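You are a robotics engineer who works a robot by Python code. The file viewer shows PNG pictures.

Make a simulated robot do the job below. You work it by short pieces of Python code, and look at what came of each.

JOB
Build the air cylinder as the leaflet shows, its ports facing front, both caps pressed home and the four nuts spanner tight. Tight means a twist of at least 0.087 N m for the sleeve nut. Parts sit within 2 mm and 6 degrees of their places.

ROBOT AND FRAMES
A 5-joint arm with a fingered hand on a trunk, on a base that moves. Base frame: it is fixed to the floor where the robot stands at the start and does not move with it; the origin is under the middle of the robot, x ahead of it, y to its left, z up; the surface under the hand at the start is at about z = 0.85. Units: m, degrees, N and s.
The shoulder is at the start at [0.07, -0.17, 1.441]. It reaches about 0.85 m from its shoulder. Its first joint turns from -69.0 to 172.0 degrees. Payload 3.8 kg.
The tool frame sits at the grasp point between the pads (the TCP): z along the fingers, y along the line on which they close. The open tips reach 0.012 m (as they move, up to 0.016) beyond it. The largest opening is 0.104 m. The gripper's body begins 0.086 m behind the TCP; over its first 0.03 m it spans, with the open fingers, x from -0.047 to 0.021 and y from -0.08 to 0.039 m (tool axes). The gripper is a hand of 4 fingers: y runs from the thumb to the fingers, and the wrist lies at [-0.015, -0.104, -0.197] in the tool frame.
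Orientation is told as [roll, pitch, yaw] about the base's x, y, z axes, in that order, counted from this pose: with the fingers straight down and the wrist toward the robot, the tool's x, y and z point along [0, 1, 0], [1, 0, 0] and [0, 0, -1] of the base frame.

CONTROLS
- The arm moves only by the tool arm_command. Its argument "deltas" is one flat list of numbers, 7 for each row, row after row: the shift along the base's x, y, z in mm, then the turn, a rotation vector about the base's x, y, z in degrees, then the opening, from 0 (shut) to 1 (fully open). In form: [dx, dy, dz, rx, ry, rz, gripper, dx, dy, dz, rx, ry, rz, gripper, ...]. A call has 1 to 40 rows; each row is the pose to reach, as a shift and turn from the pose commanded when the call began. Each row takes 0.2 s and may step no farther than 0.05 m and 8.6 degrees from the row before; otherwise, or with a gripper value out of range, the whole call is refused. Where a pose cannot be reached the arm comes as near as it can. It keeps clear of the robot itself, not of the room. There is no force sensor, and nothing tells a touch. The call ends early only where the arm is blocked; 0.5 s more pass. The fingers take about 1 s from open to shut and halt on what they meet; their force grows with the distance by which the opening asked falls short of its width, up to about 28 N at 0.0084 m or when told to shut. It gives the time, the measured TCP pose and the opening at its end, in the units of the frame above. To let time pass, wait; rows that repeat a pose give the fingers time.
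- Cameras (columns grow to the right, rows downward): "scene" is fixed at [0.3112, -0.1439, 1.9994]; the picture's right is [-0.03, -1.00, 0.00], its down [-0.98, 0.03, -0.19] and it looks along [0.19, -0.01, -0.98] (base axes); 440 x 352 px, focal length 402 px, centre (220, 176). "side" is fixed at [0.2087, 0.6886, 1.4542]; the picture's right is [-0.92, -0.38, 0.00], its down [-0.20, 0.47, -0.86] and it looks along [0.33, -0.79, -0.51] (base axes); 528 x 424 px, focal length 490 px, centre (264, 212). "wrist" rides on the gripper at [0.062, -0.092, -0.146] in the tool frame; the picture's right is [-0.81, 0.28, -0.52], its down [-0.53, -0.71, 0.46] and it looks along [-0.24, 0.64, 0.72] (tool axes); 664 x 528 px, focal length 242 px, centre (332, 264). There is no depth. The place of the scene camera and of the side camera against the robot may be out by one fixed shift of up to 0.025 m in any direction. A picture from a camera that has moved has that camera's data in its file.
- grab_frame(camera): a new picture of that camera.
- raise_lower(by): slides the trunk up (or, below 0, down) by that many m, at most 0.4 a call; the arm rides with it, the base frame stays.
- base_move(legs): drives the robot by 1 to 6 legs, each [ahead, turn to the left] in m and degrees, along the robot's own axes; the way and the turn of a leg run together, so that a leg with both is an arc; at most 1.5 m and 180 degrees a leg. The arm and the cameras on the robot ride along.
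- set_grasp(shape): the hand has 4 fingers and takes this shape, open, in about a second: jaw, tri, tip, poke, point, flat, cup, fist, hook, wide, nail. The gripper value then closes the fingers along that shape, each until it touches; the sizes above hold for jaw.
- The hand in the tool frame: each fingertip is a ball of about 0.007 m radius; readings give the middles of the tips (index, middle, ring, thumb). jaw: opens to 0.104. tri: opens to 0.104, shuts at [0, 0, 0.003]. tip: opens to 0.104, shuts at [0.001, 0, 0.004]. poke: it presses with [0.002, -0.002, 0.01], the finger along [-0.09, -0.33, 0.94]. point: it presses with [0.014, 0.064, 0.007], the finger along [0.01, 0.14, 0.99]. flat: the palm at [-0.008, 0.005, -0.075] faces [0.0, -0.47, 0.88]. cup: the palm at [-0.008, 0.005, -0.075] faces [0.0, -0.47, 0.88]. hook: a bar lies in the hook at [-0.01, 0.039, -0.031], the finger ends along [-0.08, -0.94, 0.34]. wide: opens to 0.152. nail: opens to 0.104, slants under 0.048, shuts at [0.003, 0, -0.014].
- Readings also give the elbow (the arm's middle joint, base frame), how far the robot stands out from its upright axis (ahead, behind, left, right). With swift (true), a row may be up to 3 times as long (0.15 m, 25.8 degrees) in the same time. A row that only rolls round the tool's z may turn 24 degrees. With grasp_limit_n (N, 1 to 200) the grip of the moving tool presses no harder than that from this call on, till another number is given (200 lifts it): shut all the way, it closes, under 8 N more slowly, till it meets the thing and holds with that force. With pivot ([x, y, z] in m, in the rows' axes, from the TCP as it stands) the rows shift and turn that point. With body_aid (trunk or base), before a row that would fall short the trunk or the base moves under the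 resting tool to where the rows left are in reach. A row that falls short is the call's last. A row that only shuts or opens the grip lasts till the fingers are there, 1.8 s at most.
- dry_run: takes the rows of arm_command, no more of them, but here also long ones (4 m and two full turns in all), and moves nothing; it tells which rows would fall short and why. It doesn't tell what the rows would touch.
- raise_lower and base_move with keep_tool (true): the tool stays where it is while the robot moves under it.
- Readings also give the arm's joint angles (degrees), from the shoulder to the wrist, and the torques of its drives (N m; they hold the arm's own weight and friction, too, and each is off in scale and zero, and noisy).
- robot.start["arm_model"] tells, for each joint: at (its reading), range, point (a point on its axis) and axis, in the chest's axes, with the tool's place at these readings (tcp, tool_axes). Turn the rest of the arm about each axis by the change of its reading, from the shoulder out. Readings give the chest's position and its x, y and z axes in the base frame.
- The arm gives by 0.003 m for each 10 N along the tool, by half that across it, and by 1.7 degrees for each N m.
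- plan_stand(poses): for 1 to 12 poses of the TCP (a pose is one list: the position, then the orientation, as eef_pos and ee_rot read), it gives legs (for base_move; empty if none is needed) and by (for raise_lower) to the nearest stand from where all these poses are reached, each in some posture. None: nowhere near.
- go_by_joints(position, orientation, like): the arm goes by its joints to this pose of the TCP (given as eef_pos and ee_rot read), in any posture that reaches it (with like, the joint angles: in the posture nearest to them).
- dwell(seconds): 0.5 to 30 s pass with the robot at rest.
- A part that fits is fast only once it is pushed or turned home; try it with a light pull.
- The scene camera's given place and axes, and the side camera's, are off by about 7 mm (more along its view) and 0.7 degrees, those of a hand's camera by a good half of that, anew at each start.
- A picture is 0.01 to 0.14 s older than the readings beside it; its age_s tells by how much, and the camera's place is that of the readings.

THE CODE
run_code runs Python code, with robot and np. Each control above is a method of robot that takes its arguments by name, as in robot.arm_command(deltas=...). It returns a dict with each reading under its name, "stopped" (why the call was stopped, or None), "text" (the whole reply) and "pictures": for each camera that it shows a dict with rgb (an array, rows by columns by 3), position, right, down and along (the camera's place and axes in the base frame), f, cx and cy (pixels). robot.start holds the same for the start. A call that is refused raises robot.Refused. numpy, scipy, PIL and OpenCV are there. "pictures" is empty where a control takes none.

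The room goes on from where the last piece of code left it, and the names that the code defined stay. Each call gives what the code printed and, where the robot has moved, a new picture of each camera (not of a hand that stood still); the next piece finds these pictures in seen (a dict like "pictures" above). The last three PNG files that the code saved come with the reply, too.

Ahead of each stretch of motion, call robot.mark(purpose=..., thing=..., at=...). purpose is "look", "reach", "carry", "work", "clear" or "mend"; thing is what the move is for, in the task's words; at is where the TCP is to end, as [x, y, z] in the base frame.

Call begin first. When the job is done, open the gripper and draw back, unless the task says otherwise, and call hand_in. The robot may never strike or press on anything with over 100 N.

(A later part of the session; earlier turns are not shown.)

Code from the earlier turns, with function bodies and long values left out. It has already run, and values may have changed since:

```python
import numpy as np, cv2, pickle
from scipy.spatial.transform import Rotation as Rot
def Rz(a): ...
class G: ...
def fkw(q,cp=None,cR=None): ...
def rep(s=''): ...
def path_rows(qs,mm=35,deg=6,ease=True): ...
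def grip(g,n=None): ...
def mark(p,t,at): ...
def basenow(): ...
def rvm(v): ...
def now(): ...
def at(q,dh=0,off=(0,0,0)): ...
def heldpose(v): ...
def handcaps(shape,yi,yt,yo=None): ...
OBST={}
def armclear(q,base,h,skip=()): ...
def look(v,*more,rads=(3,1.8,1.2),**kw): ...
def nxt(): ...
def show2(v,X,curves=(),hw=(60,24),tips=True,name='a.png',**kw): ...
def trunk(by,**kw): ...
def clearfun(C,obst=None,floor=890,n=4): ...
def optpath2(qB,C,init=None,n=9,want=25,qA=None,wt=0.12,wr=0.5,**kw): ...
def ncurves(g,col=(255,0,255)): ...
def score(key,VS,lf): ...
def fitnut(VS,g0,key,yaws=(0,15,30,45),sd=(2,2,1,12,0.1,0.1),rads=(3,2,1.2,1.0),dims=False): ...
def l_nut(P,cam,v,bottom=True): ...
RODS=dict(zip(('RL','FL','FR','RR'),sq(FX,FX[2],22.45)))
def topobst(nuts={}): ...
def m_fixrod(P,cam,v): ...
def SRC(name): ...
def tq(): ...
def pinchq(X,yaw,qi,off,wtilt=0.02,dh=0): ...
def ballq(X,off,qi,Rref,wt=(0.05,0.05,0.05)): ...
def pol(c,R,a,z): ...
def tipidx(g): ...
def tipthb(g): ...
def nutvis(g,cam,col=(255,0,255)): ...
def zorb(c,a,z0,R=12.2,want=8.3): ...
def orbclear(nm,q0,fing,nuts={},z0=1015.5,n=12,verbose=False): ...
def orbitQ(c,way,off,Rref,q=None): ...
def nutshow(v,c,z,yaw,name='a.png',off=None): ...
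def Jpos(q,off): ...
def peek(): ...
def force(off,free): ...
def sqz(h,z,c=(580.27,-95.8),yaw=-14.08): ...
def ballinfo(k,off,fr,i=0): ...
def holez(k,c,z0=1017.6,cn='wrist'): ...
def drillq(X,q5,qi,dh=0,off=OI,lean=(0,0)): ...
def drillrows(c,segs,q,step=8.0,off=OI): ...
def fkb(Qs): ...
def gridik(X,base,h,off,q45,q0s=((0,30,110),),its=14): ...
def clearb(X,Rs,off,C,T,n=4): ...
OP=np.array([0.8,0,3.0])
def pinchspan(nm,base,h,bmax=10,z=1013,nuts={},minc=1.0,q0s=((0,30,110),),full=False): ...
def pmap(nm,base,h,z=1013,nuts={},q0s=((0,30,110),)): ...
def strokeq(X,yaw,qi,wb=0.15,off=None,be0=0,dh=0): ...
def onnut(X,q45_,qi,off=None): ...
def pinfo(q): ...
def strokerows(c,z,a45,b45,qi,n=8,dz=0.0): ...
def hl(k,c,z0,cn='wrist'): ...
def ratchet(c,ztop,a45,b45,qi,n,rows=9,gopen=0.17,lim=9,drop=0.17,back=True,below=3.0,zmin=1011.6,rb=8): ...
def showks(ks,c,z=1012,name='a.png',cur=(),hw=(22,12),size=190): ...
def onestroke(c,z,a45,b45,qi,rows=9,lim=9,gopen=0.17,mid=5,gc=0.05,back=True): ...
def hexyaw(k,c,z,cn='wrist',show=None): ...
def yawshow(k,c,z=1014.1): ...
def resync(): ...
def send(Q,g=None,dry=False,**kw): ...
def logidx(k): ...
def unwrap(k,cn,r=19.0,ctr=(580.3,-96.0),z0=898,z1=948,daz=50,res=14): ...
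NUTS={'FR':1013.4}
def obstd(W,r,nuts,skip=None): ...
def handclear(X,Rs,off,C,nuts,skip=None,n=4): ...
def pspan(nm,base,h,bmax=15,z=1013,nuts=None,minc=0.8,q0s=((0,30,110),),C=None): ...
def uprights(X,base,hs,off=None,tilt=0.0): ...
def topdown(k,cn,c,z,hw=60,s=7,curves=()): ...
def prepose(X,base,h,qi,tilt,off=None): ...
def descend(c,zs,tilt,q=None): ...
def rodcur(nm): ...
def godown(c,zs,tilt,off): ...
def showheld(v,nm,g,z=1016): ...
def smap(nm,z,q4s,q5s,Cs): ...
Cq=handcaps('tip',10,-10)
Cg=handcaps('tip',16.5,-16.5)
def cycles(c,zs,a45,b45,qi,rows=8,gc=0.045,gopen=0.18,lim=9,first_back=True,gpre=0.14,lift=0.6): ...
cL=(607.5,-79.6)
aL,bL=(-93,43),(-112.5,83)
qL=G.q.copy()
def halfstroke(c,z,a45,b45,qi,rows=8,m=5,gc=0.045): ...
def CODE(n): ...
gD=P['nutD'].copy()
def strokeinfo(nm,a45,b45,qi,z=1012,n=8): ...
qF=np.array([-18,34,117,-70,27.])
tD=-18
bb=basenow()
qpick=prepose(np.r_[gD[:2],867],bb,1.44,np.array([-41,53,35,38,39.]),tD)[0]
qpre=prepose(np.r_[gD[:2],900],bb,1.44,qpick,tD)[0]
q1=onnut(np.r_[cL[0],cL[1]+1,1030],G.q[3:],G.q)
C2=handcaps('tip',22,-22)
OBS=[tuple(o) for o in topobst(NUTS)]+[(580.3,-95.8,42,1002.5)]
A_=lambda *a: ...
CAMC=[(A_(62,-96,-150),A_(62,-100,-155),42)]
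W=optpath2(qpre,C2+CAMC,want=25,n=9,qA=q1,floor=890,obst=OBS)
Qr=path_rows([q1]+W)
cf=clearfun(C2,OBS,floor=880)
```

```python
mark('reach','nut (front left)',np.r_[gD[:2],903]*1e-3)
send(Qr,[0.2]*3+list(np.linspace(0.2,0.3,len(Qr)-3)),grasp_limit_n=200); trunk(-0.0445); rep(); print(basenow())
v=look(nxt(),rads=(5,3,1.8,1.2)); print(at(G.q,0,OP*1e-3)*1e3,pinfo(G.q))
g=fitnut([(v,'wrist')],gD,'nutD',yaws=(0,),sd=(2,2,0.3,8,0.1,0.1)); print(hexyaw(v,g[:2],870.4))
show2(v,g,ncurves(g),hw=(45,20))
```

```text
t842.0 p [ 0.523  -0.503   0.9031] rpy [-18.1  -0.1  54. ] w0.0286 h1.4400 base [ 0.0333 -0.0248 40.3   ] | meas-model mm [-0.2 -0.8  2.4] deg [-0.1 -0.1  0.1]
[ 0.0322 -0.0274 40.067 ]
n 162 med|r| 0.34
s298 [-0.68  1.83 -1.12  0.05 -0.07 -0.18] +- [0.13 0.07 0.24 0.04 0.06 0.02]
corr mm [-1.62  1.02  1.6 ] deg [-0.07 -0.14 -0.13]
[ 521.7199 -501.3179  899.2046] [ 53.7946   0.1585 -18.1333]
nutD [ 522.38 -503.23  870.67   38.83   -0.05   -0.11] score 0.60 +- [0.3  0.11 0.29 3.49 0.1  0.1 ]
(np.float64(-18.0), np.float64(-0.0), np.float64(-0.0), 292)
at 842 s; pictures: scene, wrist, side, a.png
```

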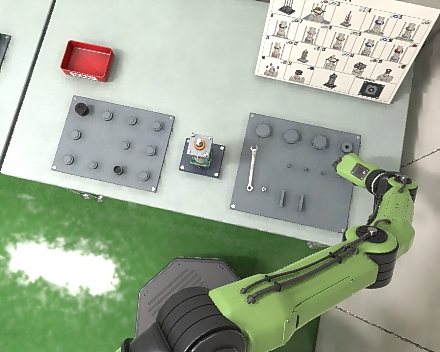

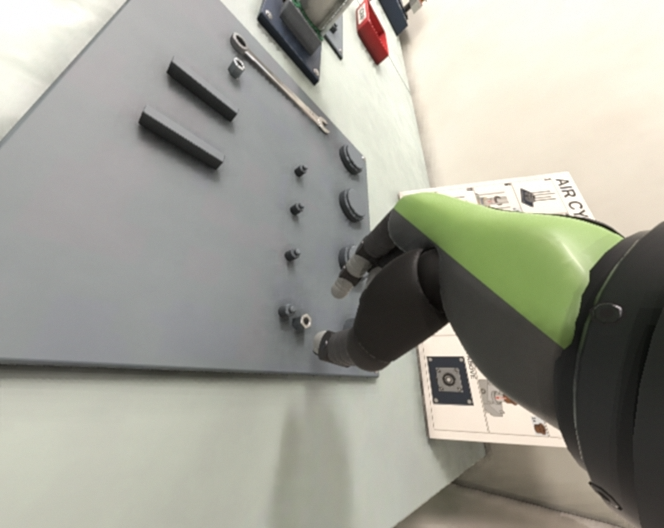

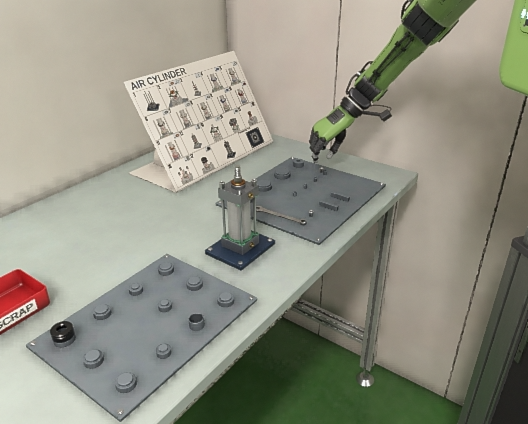

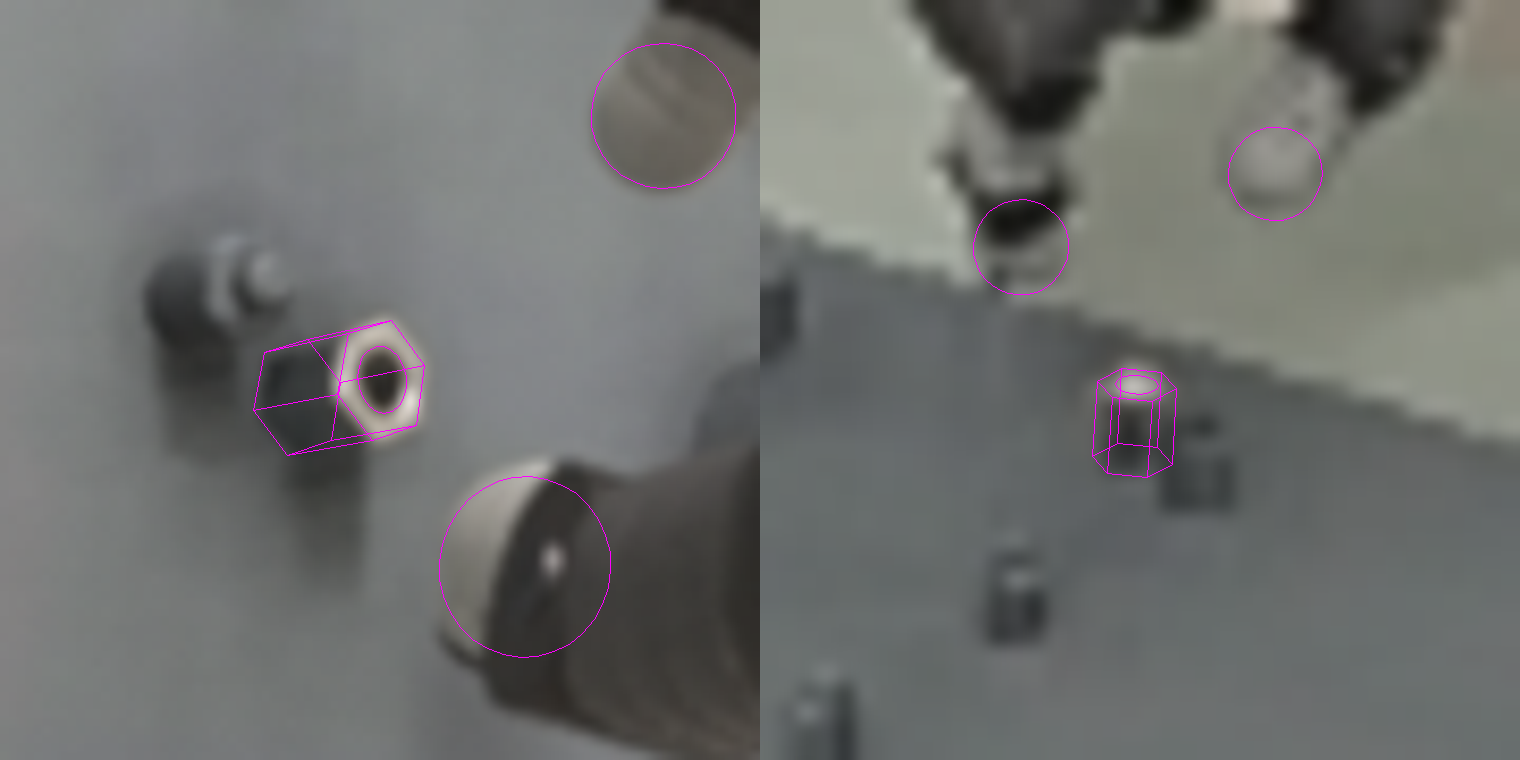

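```python
cN=np.array([522.4,-503.3])
Qd=descend(cN,(896,887,878,871,867.2),tD); print(pinfo(Qd[-1]))
mark('reach','nut (front left)',at(Qd[-1])); send(Qd,[0.29,0.27,0.25,0.24,0.24]); v=look(nxt()); print(at(G.q,0,OP*1e-3)*1e3,tq())
g=fitnut([(v,'wrist')],np.r_[cN,870.4,41,0,0],'nutD',yaws=(0,),sd=(2,2,0.3,5,0.1,0.1)); show2(v,g,ncurves(g),hw=(45,20))
```

```text
[ 41.335  -0.    -18.   ]
n 53 med|r| 0.09
s299 [0.05 0.9  0.03 0.07 0.04 0.04] +- [0.43 0.17 0.35 0.07 0.08 0.06]
corr mm [-0.37 -0.04  1.87] deg [-0.2  -0.06  0.09]
[ 523.6427 -504.3758  867.4677] [-6.41 10.49  1.13 -2.61  0.04  0.14 -0.08]
nutD [ 523.58 -504.33  870.41   42.36   -0.01   -0.01] score 0.45 +- [0.37 0.11 0.29 3.53 0.1  0.1 ]
at 843 s; pictures: scene, wrist, side, a.png
```

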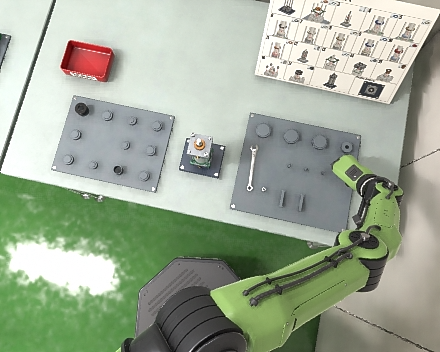

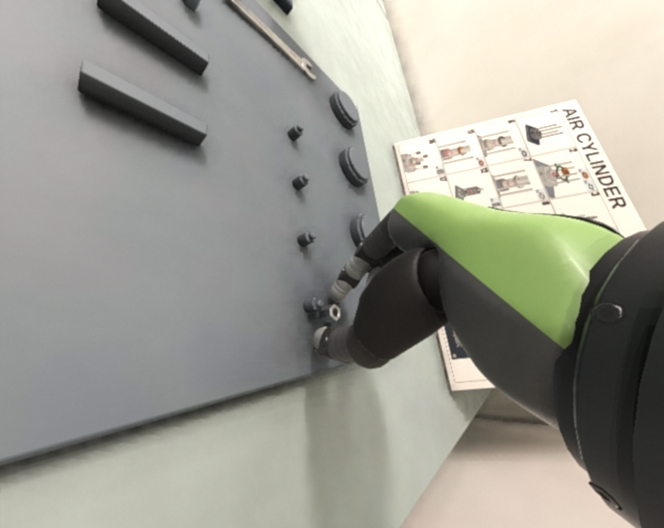

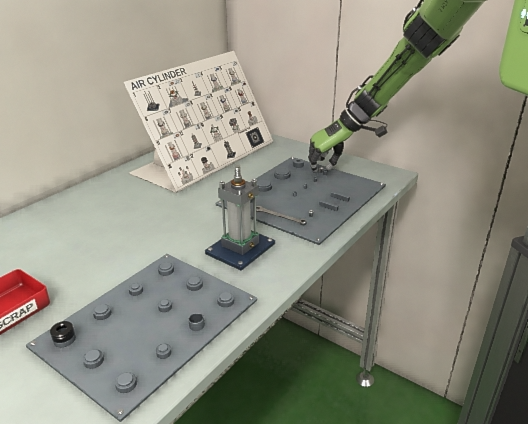

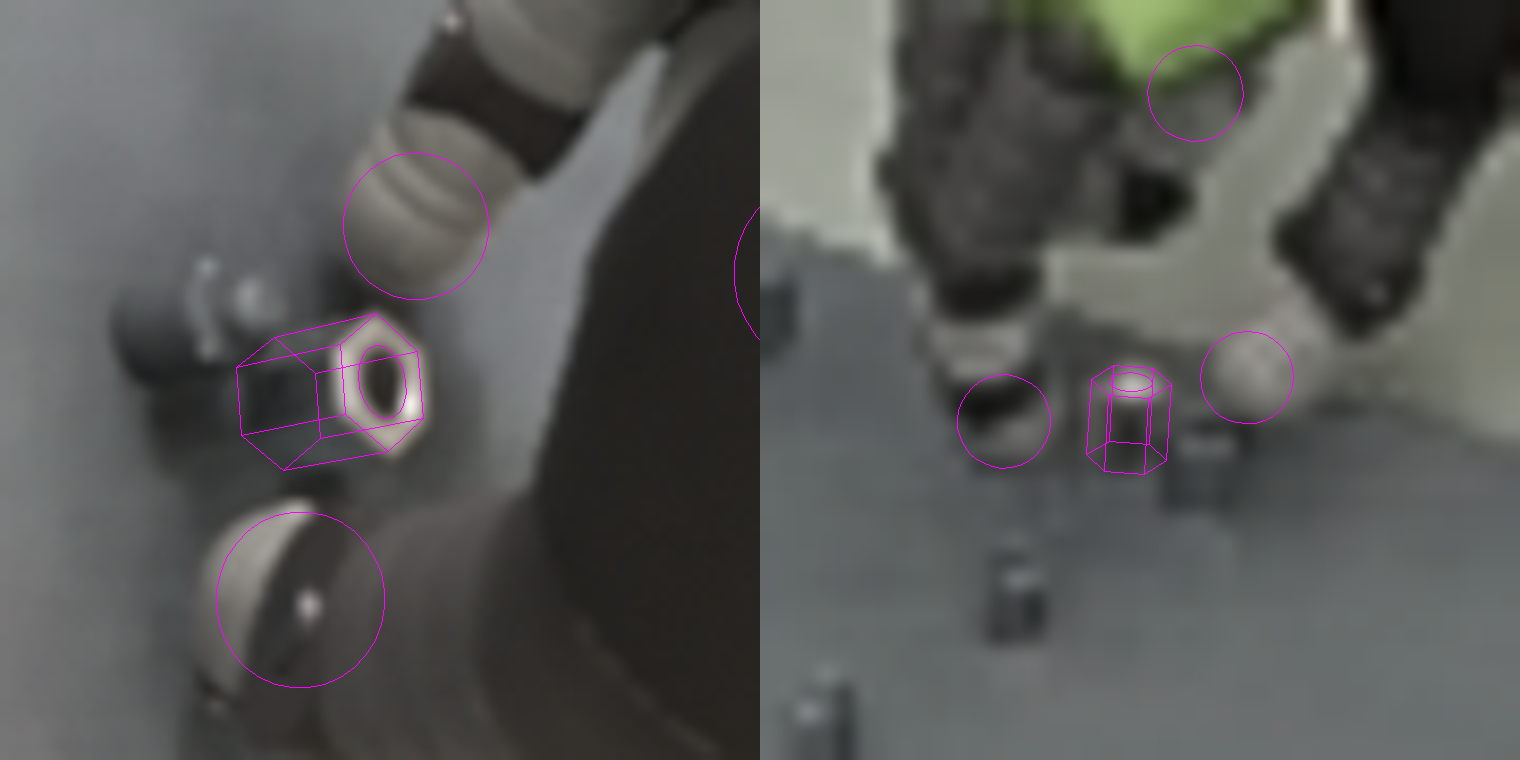

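```python
cN=g[:2].copy()
grip(0,5); print(G.w,np.array(G.r['fingertips'])[[0,3]]*1e3)
p,R=now(); G.ho=R.T@(np.r_[cN,870.4]*1e-3-p); G.hR=R.T@Rz(pinfo(G.q)[0]); print(G.ho*1e3)
mark('carry','nut (front left)',np.r_[RODS['FL'],1018]*1e-3); trunk(0.0445); v=look(nxt()); g=heldpose(v); print(g,G.w,G.h)
g2=fitnut([(v,'wrist'),(v,'side')],g,'nut2',yaws=(0,),sd=(1,1,1,5,5,5)); show2(v,g,ncurves(g),hw=(45,16),tips=False)
```

```text
0.0035 [[  1.5   9.3   4.1]
 [  0.1 -12.1   2.9]]
[-0.0588 -0.013   0.1958]
n 68 med|r| 0.08
s300 [-0.18  0.5  -0.5   0.06  0.04 -0.04] +- [0.4  0.19 0.33 0.06 0.07 0.06]
corr mm [-1.8  -0.92  1.57] deg [-0.2  -0.08 -0.04]
[ 522.1415 -505.2546  914.6013   41.4234   -0.0091   -0.0241] 0.0019 1.4845
nut2 [ 522.43 -505.84  913.89   39.69   -5.89    2.8 ] score 0.30 +- [0.39 0.38 0.35 4.73 2.47 2.81]
at 846 s; pictures: scene, wrist, side, a.png
```

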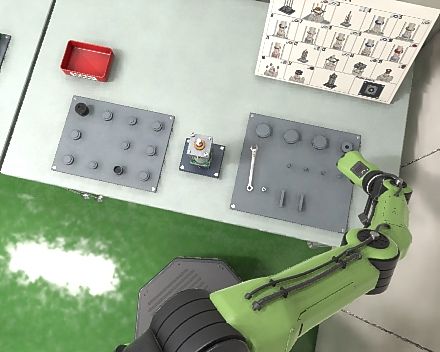

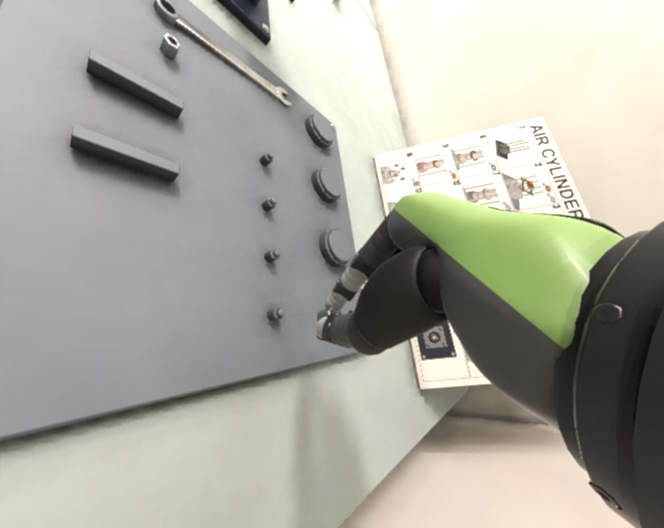

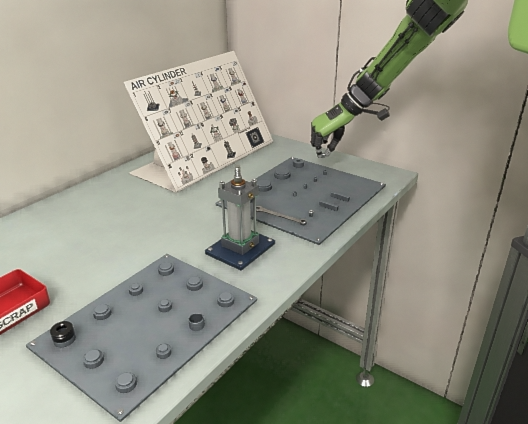

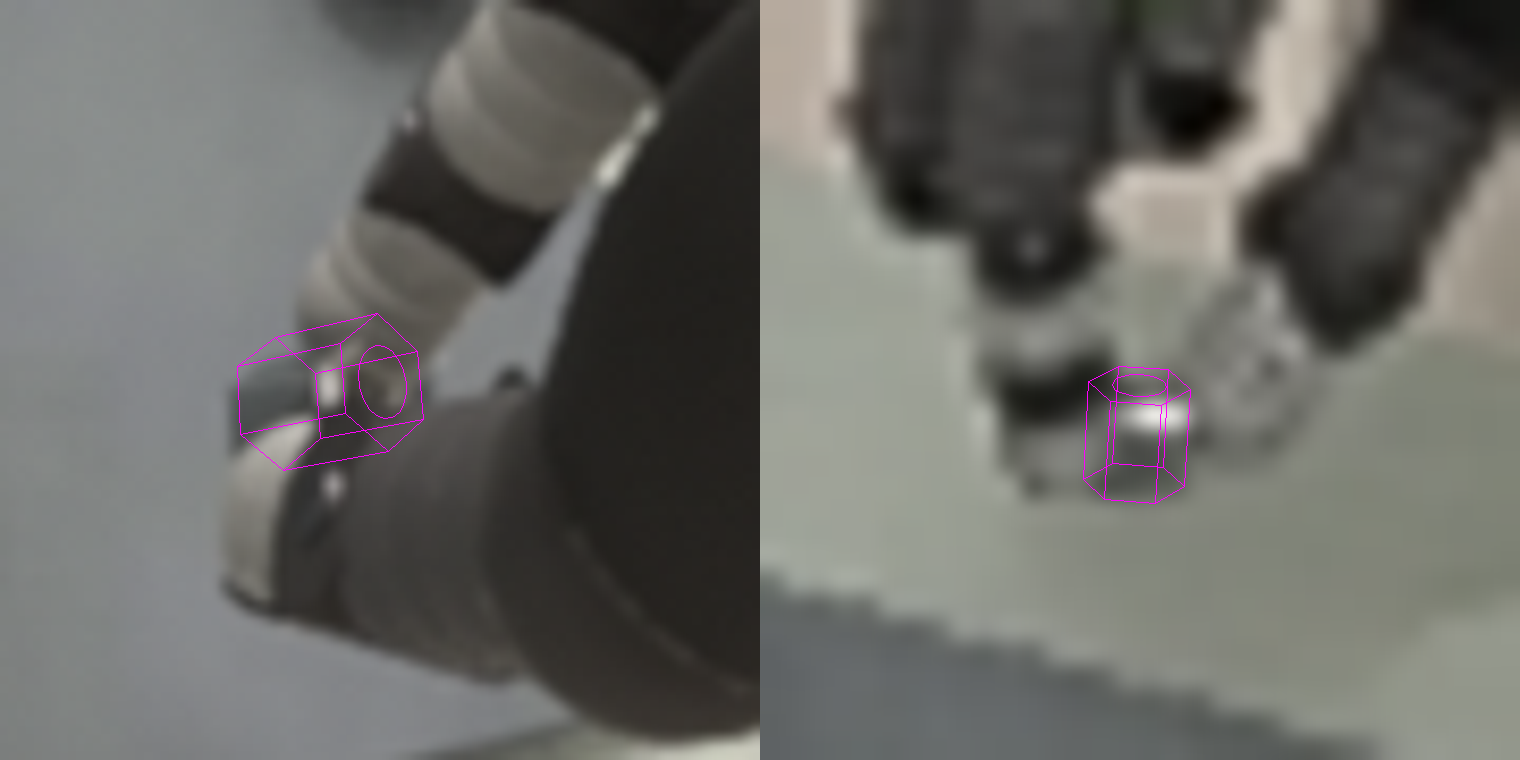

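```python
print(hl(v,g[:2],913.5))
G.ho=G.ho+np.array([0.3,0,0.9])*1e-3
G.dp=np.array([0.0,-1.5,2.3])*1e-3; G.dR=rvm(np.array([-0.1,0.05,0.0])); HO=G.ho*1e3
cF=np.array(RODS['FL'])
qB,cst,y=prepose(np.r_[cF,1029],basenow(),G.h,qF,tD,off=HO); qB2=prepose(np.r_[cF+[-3,4],1060],basenow(),G.h,qB,tD,off=HO)[0]; print(qB,cst,y,qB2)
Ch=handcaps('tip',10,-11)+[(np.array([0,0,1.]),np.array([0,0,8.]),6)]
W=optpath2(qB2,Ch+CAMC,want=22,n=9,floor=890,obst=OBS); qmid=prepose(np.r_[cF+[-1,1],1044],basenow(),G.h,qB,tD,off=HO)[0]
Qr=path_rows(W+[qmid,qB],mm=38); cf=clearfun(Ch,OBS,floor=880)
for q in Qr: print(q.round(),(at(q)*1e3).round(),pinfo(q).round(),round(cf(q).min()),armclear(q,basenow(),G.h))
```

```text
912.7
[-17.2358  34.9138 119.0858 -73.3921  28.9157] 1.6585235982074204e-26 24.352266613304092 [-14.8212  35.4833 124.0136 -82.5325  31.3677]
[-41.  54.  37.  38.  40.] [ 534. -497.  920.] [ 42.   1. -18.] 27 (91, 'fore', 'wall')
[-41.  56.  40.  36.  42.] [ 556. -476.  929.] [ 44.   2. -17.] 35 (107, 'fore', 'wall')
[-41.  57.  45.  34.  43.] [ 575. -445.  933.] [ 45.   4. -16.] 39 (132, 'fore', 'wall')
[-40.  58.  50.  30.  44.] [ 596. -414.  935.] [ 45.   6. -16.] 41 (161, 'fore', 'wall')
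[-38.  58.  54.  25.  44.] [ 612. -381.  935.] [ 45.   7. -16.] 41 (159, 'wrist', 'table')
[-36.  57.  59.  20.  44.] [ 628. -348.  936.] [ 45.   9. -16.] 43 (158, 'wrist', 'table')
[-34.  57.  64.  14.  43.] [ 641. -314.  939.] [ 44.  10. -17.] 46 (159, 'wrist', 'table')
[-32.  56.  69.   7.  42.] [ 652. -279.  944.] [ 43.  11. -17.] 50 (146, 'wrist', 'cage')
[-30.  55.  75.  -0.  41.] [ 661. -244.  952.] [ 42.  12. -18.] 58 (110, 'wrist', 'cage')
[-28.  53.  81.  -9.  40.] [ 667. -209.  963.] [ 41.  12. -19.] 61 (76, 'wrist', 'cage')
[-26.  52.  88. -19.  39.] [ 669. -176.  978.] [ 39.  12. -20.] 51 (48, 'wrist', 'cage')
[-24.  51.  95. -30.  38.] [ 666. -145.  998.] [ 36.  12. -20.] 32 (38, 'wrist', 'cage')
[-21.  49. 102. -40.  37.] [ 659. -115. 1019.] [ 34.  12. -20.] 24 (50, 'wrist', 'cage')
[-19.  46. 109. -51.  37.] [ 646.  -89. 1041.] [ 30.  12. -19.] 23 (73, 'wrist', 'cage')
[-16.  43. 115. -61.  36.] [ 628.  -64. 1062.] [ 27.  11. -17.] 29 (96, 'wrist', 'cage')
[-15.  39. 120. -71.  34.] [ 599.  -56. 1067.] [ 24.   7. -17.] 27 (111, 'wrist', 'cage')
[-15.  36. 123. -80.  32.] [ 571.  -62. 1063.] [ 21.   2. -17.] 22 (118, 'wrist', 'cage')
[-16.  35. 121. -78.  30.] [ 563.  -67. 1045.] [ 22.  -0. -18.] 19 (104, 'wrist', 'cage')
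[-17.  35. 119. -73.  29.] [ 564.  -68. 1030.] [ 24.  -0. -18.] 7 (90, 'wrist', 'cage')
at 846 s; pictures: none, as the robot has not moved
```

```python
send(Qr,0.0); v=look(nxt()); rep(); g=heldpose(v); print(g,G.w,np.array(G.r['fingertips'])[[0,3]]*1e3)
g2=fitnut([(v,'wrist'),(v,'side')],g,'nut2',yaws=(0,),sd=(1,1,1,5,3,3))
showheld(v,'FL',g,1018)
```

```text
n 276 med|r| 0.08
s301 [ 0.24 -0.97  0.19 -0.02 -0.03 -0.09] +- [0.16 0.12 0.13 0.02 0.05 0.02]
corr mm [-1.47 -1.15  1.28] deg [-0.01  0.11  0.07]
 t850.3 p [ 0.5623 -0.068   1.0292] rpy [-17.9   0.   24.5] w0.0043 h1.4845 base [ 0.0333 -0.0248 40.3   ] | meas-model mm [-1.6 -1.1  1.4] deg [-0.   0.1  0.1]
[ 562.4607  -68.1886 1027.9753   24.4215    0.19     -0.0546] 0.0043 [[  1.5   9.3   4.1]
 [  0.9 -11.9   3.1]]
nut2 [ 561.22  -69.32 1028.14   22.68    2.93    2.06] score 0.36 +- [0.33 0.29 0.3  3.65 1.49 2.14]
at 850 s; pictures: scene, wrist, side, a.png
```

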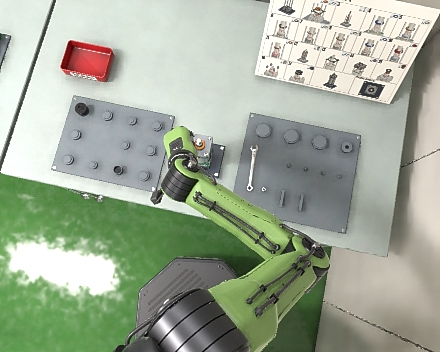

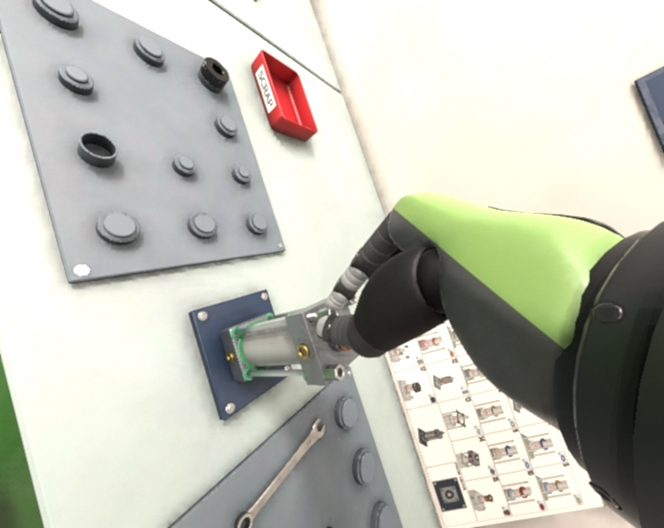

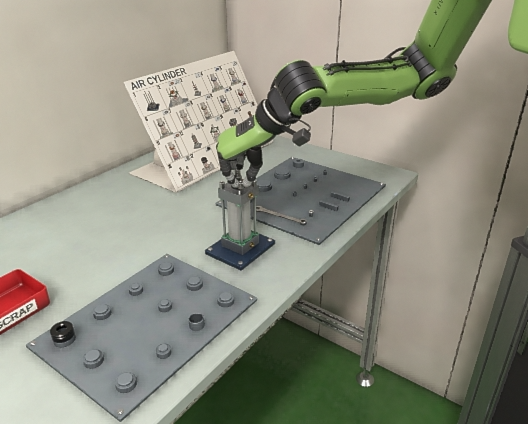

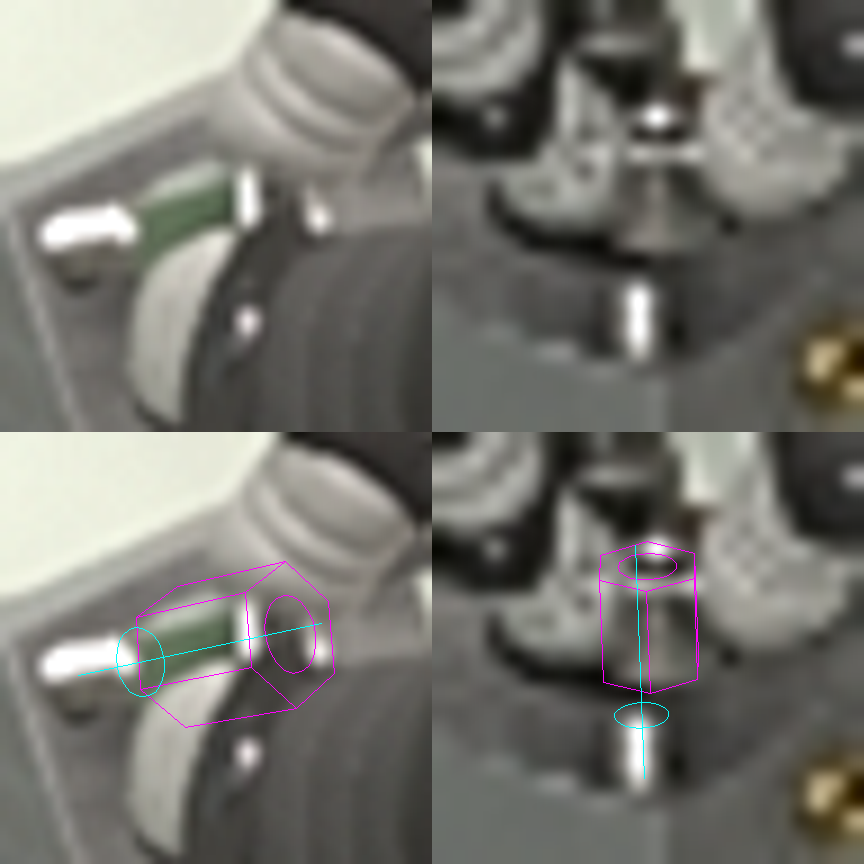

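```python
G.ho=G.ho+np.array([0,-1.1,0])*1e-3; HO=G.ho*1e3
send(godown(cF,(1026.0,1023.5),tD,HO),0.0); v=look(nxt()); g=heldpose(v); print(g,tq(),cF); showheld(v,'FL',g)
g2=fitnut([(v,'wrist'),(v,'side')],g,'nut2',yaws=(0,),sd=(1,1,1,5,3,3))
```

```text
n 271 med|r| 0.08
s302 [ 0.47 -0.29 -0.15 -0.08 -0.04  0.  ] +- [0.16 0.11 0.13 0.02 0.05 0.02]
corr mm [-1.08 -1.55  2.58] deg [-0.03  0.03 -0.04]
[ 564.3128  -68.9549 1024.7995   24.8894    0.0777   -0.1872] [3.91 6.65 1.29 6.97 0.04 0.39 0.07] [563.9531 -68.5604]
nut2 [ 564.06  -69.66 1025.14   26.46    2.82    1.84] score 0.30 +- [0.36 0.28 0.31 3.68 1.47 2.18]
at 851 s; pictures: scene, wrist, side, a.png
```

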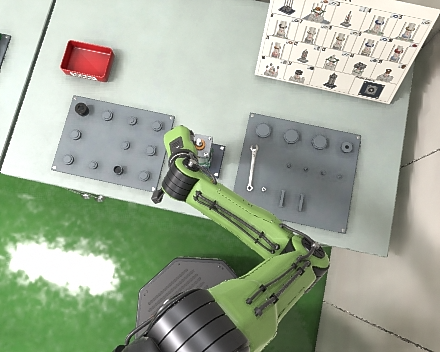

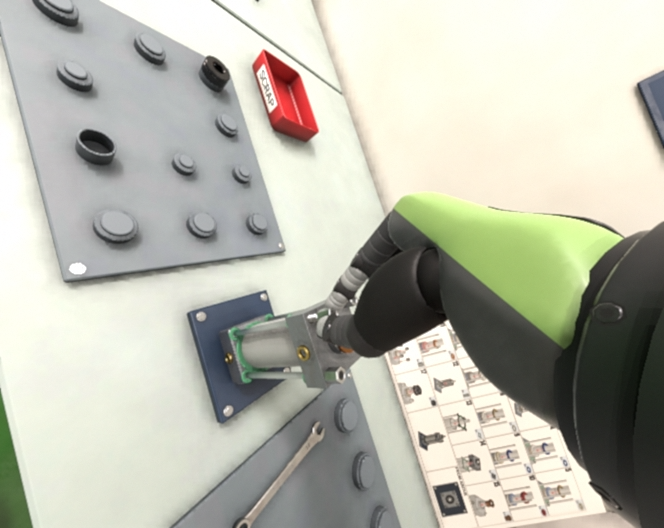

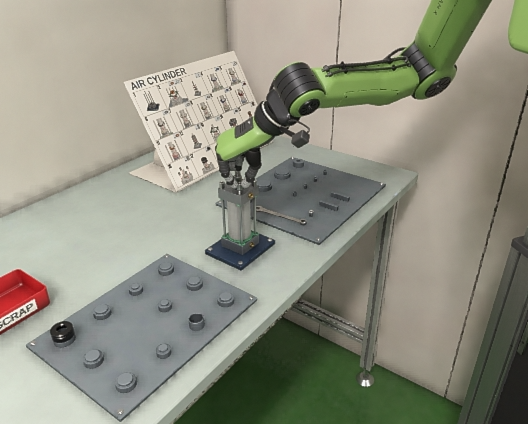

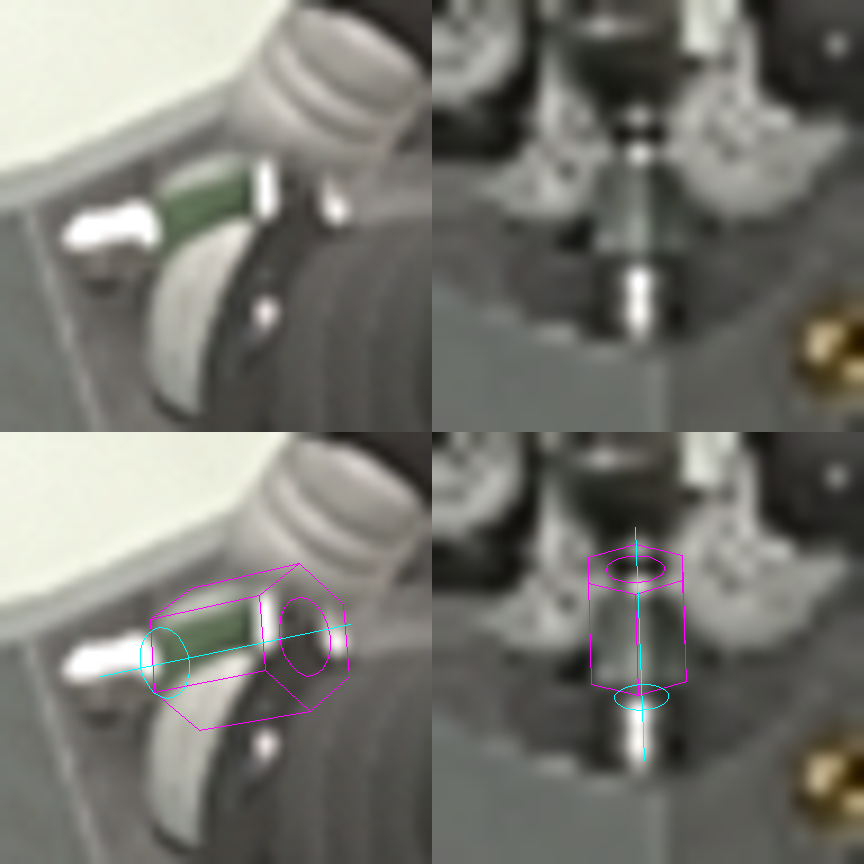

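```python
t_0=tq(); send(godown(cF+[0.1,0.2],(1022.2,1020,1018.2,1016.9),tD,HO),0.0); v=look(nxt()); g=heldpose(v); print(g,tq()-t_0,G.w,np.array(G.r['fingertips'])[[0,3]]*1e3); showheld(v,'FL',g,1012); print(G.q)
```

```text
n 277 med|r| 0.08
s303 [ 0.2  -0.28 -0.13 -0.06 -0.05 -0.09] +- [0.15 0.11 0.12 0.02 0.05 0.02]
corr mm [-1.07 -1.07  2.7 ] deg [-0.03 -0.1   0.29]
[ 564.0273  -67.8933 1017.0254   26.4286    0.0967   -0.2414] [-1.12  0.43 -0.06 -0.61  0.02 -0.02  0.04] 0.0046 [[  1.    8.4   4.5]
 [  0.9 -11.9   3.1]]
[-17.4148  34.1123 116.7234 -69.9751  27.0059]
at 852 s; pictures: scene, wrist, side, a.png
```

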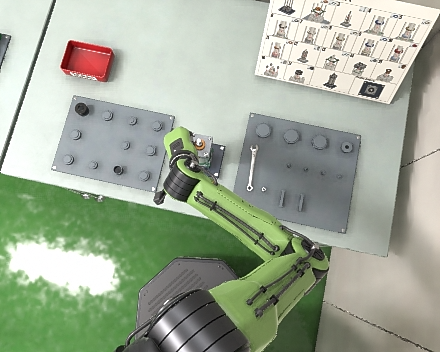

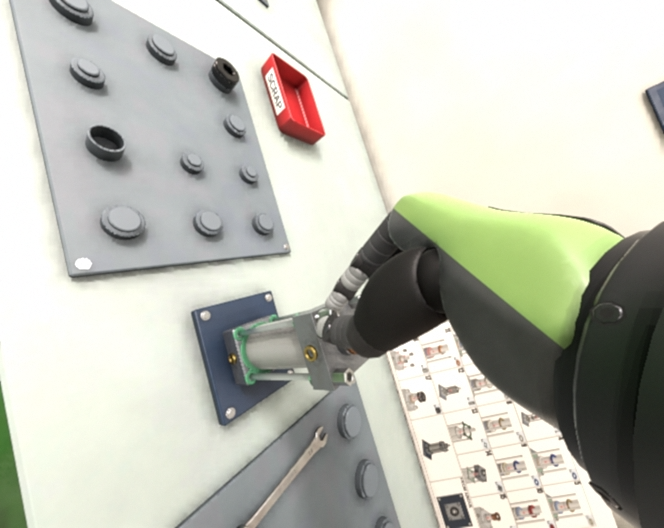

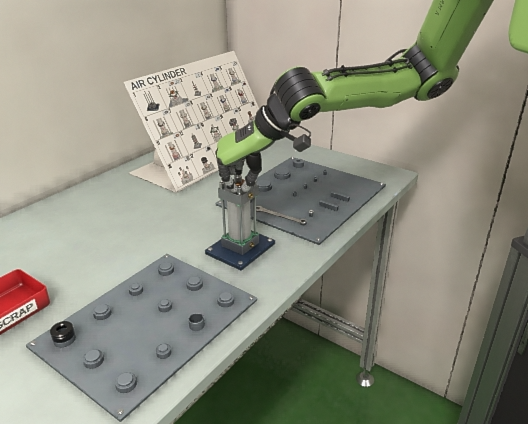

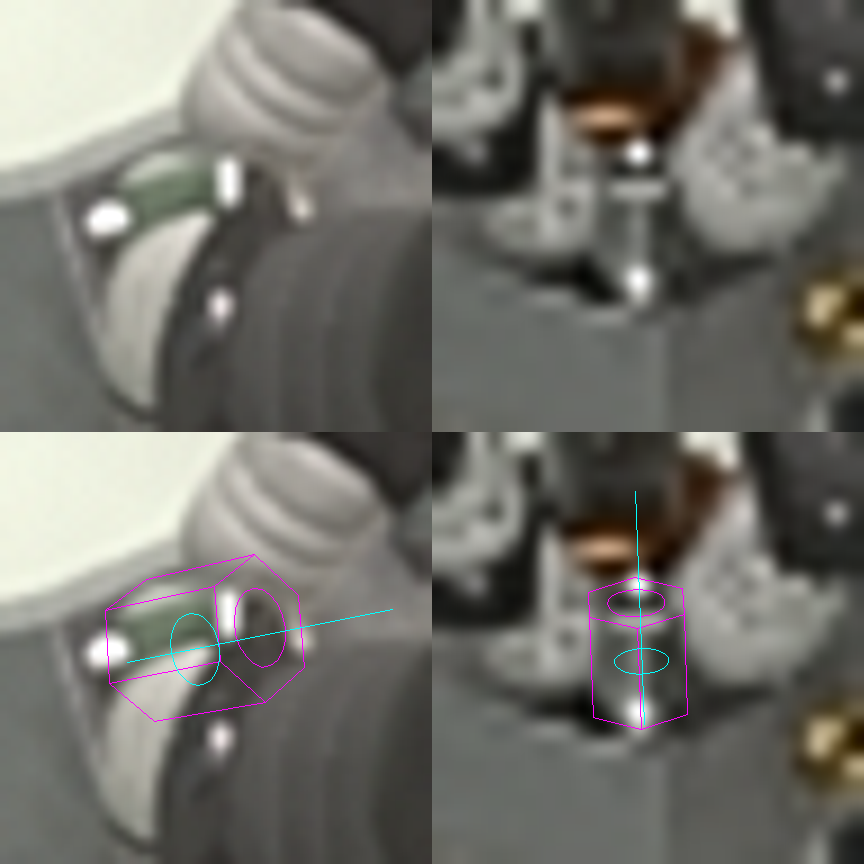

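```python
G.dp=np.array([-1.0,-1.2,2.5])*1e-3; G.dR=rvm(np.array([-0.05,0.0,0.05]))
aF,bF=(-53,-11),(-80,37); qF=G.q.copy(); zc=at(G.q,0,OP*1e-3)[2]*1e3; print(zc,at(G.q,0,OP*1e-3)*1e3)
cF=np.array([564.0,-68.5])
print(pinfo(onnut(np.r_[cF,1013],aF,qF)),pinfo(onnut(np.r_[cF,1013],bF,qF)))
S0=strokerows(cF,zc-0.3,G.q[3:],bF,qF,n=4,dz=-0.9); mark('work','nut (front left)',at(S0[-1]))
send(S0[1:]+[S0[-1]],[0]*4+[0.18]); k0=peek(); print(hexyaw(k0,cF,1017.7),hl(k0,cF,1017.7),holez(k0,cF,1017.7))
showks([k0],cF,1012,cur=[circ0(cF,3.08,1017.6,24)*1e-3],size=230)
```

```text
1014.8403983136802 [ 565.1223  -67.5771 1014.8404]
[ 62.7073  -6.1588 -37.8986] [ 11.6843  -2.9377 -13.8725]
n 226 med|r| 0.09
s304 [ 0.07 -1.45 -0.77 -0.03 -0.04 -0.1 ] +- [0.15 0.11 0.13 0.02 0.05 0.03]
(np.float64(-2.0), np.float64(-0.9), np.float64(-0.0), 246) 1017.37 (np.float64(1017.1199999999935), 0.3082066544384951)
at 855 s; pictures: scene, wrist, side, a.png
```

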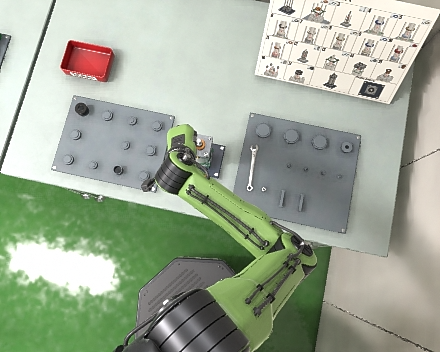

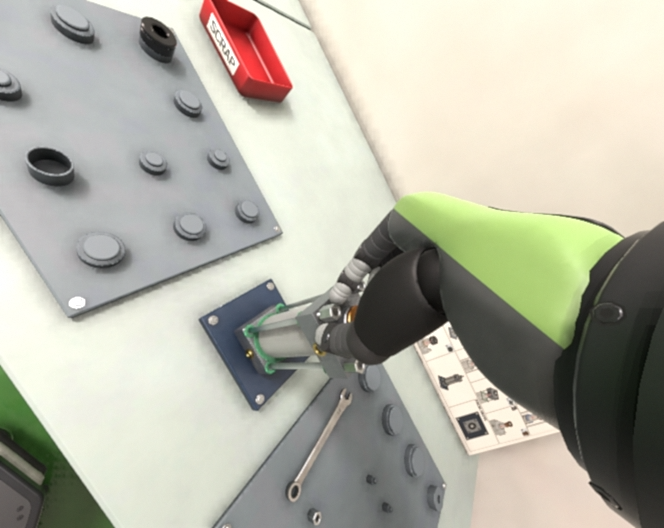

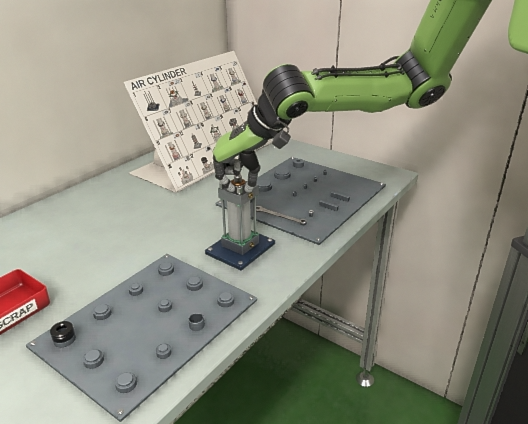

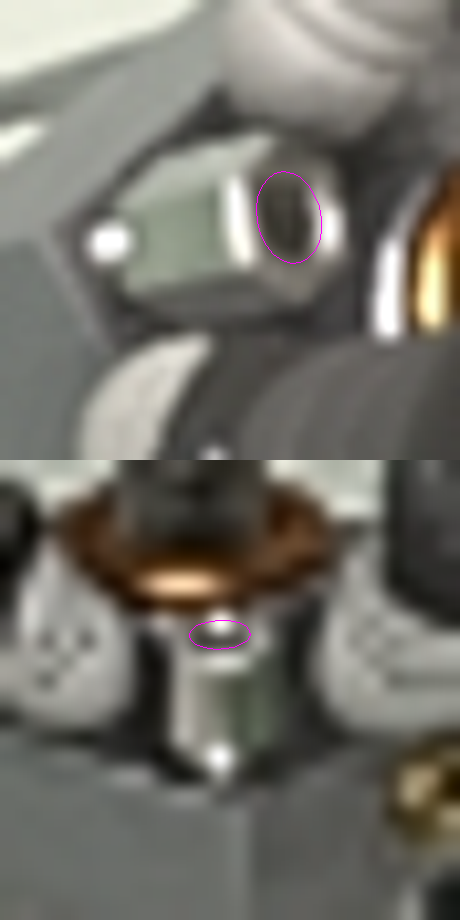

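```python
cycles(cF,[1013.7-0.17*i for i in range(6)],aF,bF,qF,rows=9); k1=peek(); rep(); print(tq(),hexyaw(k1,cF,1016.5),hl(k1,cF,1016.5),holez(k1,cF,1016.5))
showks([k0,k1],cF,1012,cur=[circ0(cF,3.08,1017.6,24)*1e-3],size=230)
```

```text
n 226 med|r| 0.08
s305 [-0.15 -0.11 -0.55  0.04 -0.02  0.  ] +- [0.15 0.11 0.13 0.02 0.05 0.03]
 t886.6 p [ 0.5652 -0.0695  1.0151] rpy [-14.    3.1  11.6] w0.0190 h1.4845 base [ 0.0333 -0.0248 40.3   ] | meas-model mm [ 0.  -2.2  1.8] deg [-0.2  0.1  0. ]
[6.14 6.93 1.33 6.84 0.06 0.3  0.01] (np.float64(-30.0), np.float64(-0.0), np.float64(0.3), 280) 1016.5 (np.float64(1016.1399999999944), 0.4701981466743364)
at 887 s; pictures: scene, wrist, side, a.png
```

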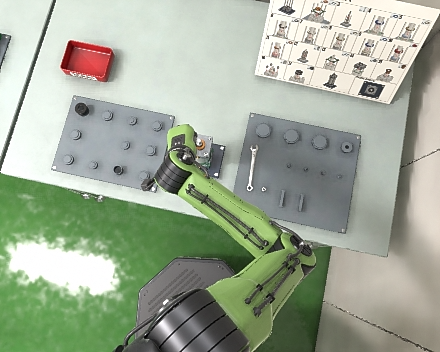

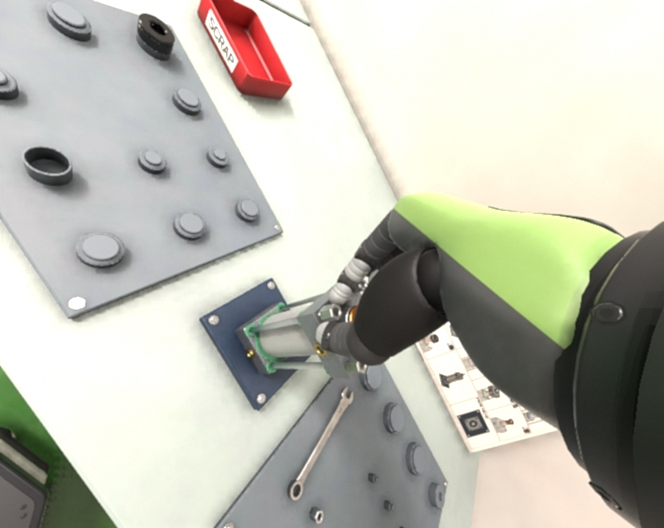

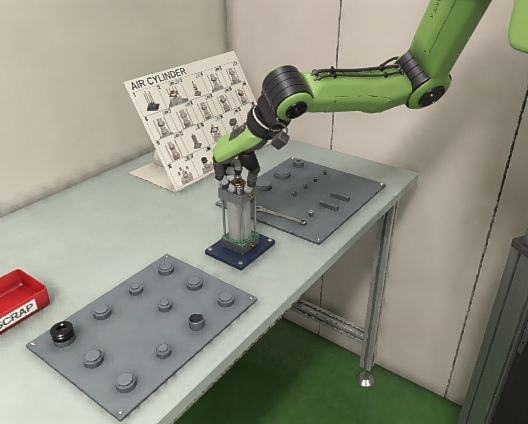

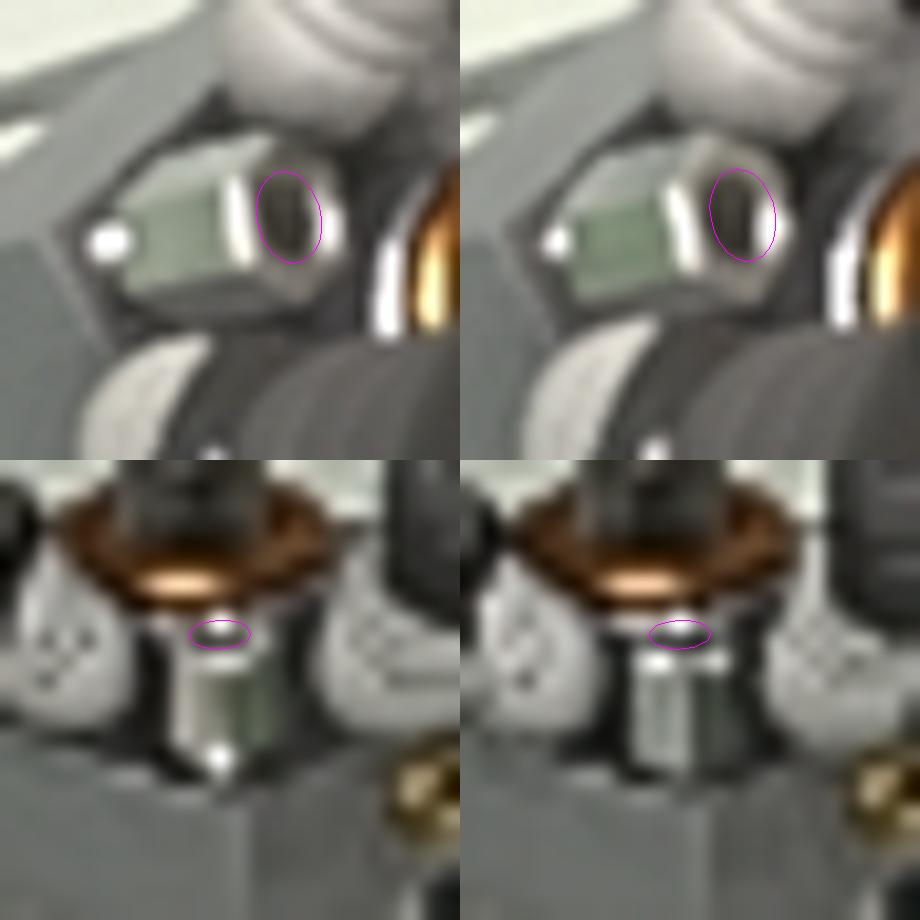

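```python
cycles(cF,[max(1012.8-0.17*i,1011.7) for i in range(12)],aF,bF,qF,rows=9); k2=peek(); rep(); print(tq(),hexyaw(k2,cF,1014.4),hl(k2,cF,1014.4),holez(k2,cF,1014.4))
showks([k0,k1,k2],cF,1012,cur=[circ0(cF,3.08,1017.6,24)*1e-3],size=230)
```

```text
n 223 med|r| 0.10
s306 [-0.03 -0.03 -0.84  0.05  0.01  0.01] +- [0.15 0.11 0.13 0.02 0.05 0.03]
 t953.7 p [ 0.5647 -0.0693  1.0152] rpy [-13.9   2.9  11.5] w0.0194 h1.4845 base [ 0.0332 -0.0248 40.3   ] | meas-model mm [-0.4 -2.   3.1] deg [-0.1 -0.2  0.1]
[3.76 5.48 1.29 5.86 0.08 0.24 0.1 ] (np.float64(22.0), np.float64(0.9), np.float64(-0.9), 264) 1014.64 (np.float64(1014.419999999996), 0.12956773677647077)
at 954 s; pictures: scene, wrist, side, a.png
```

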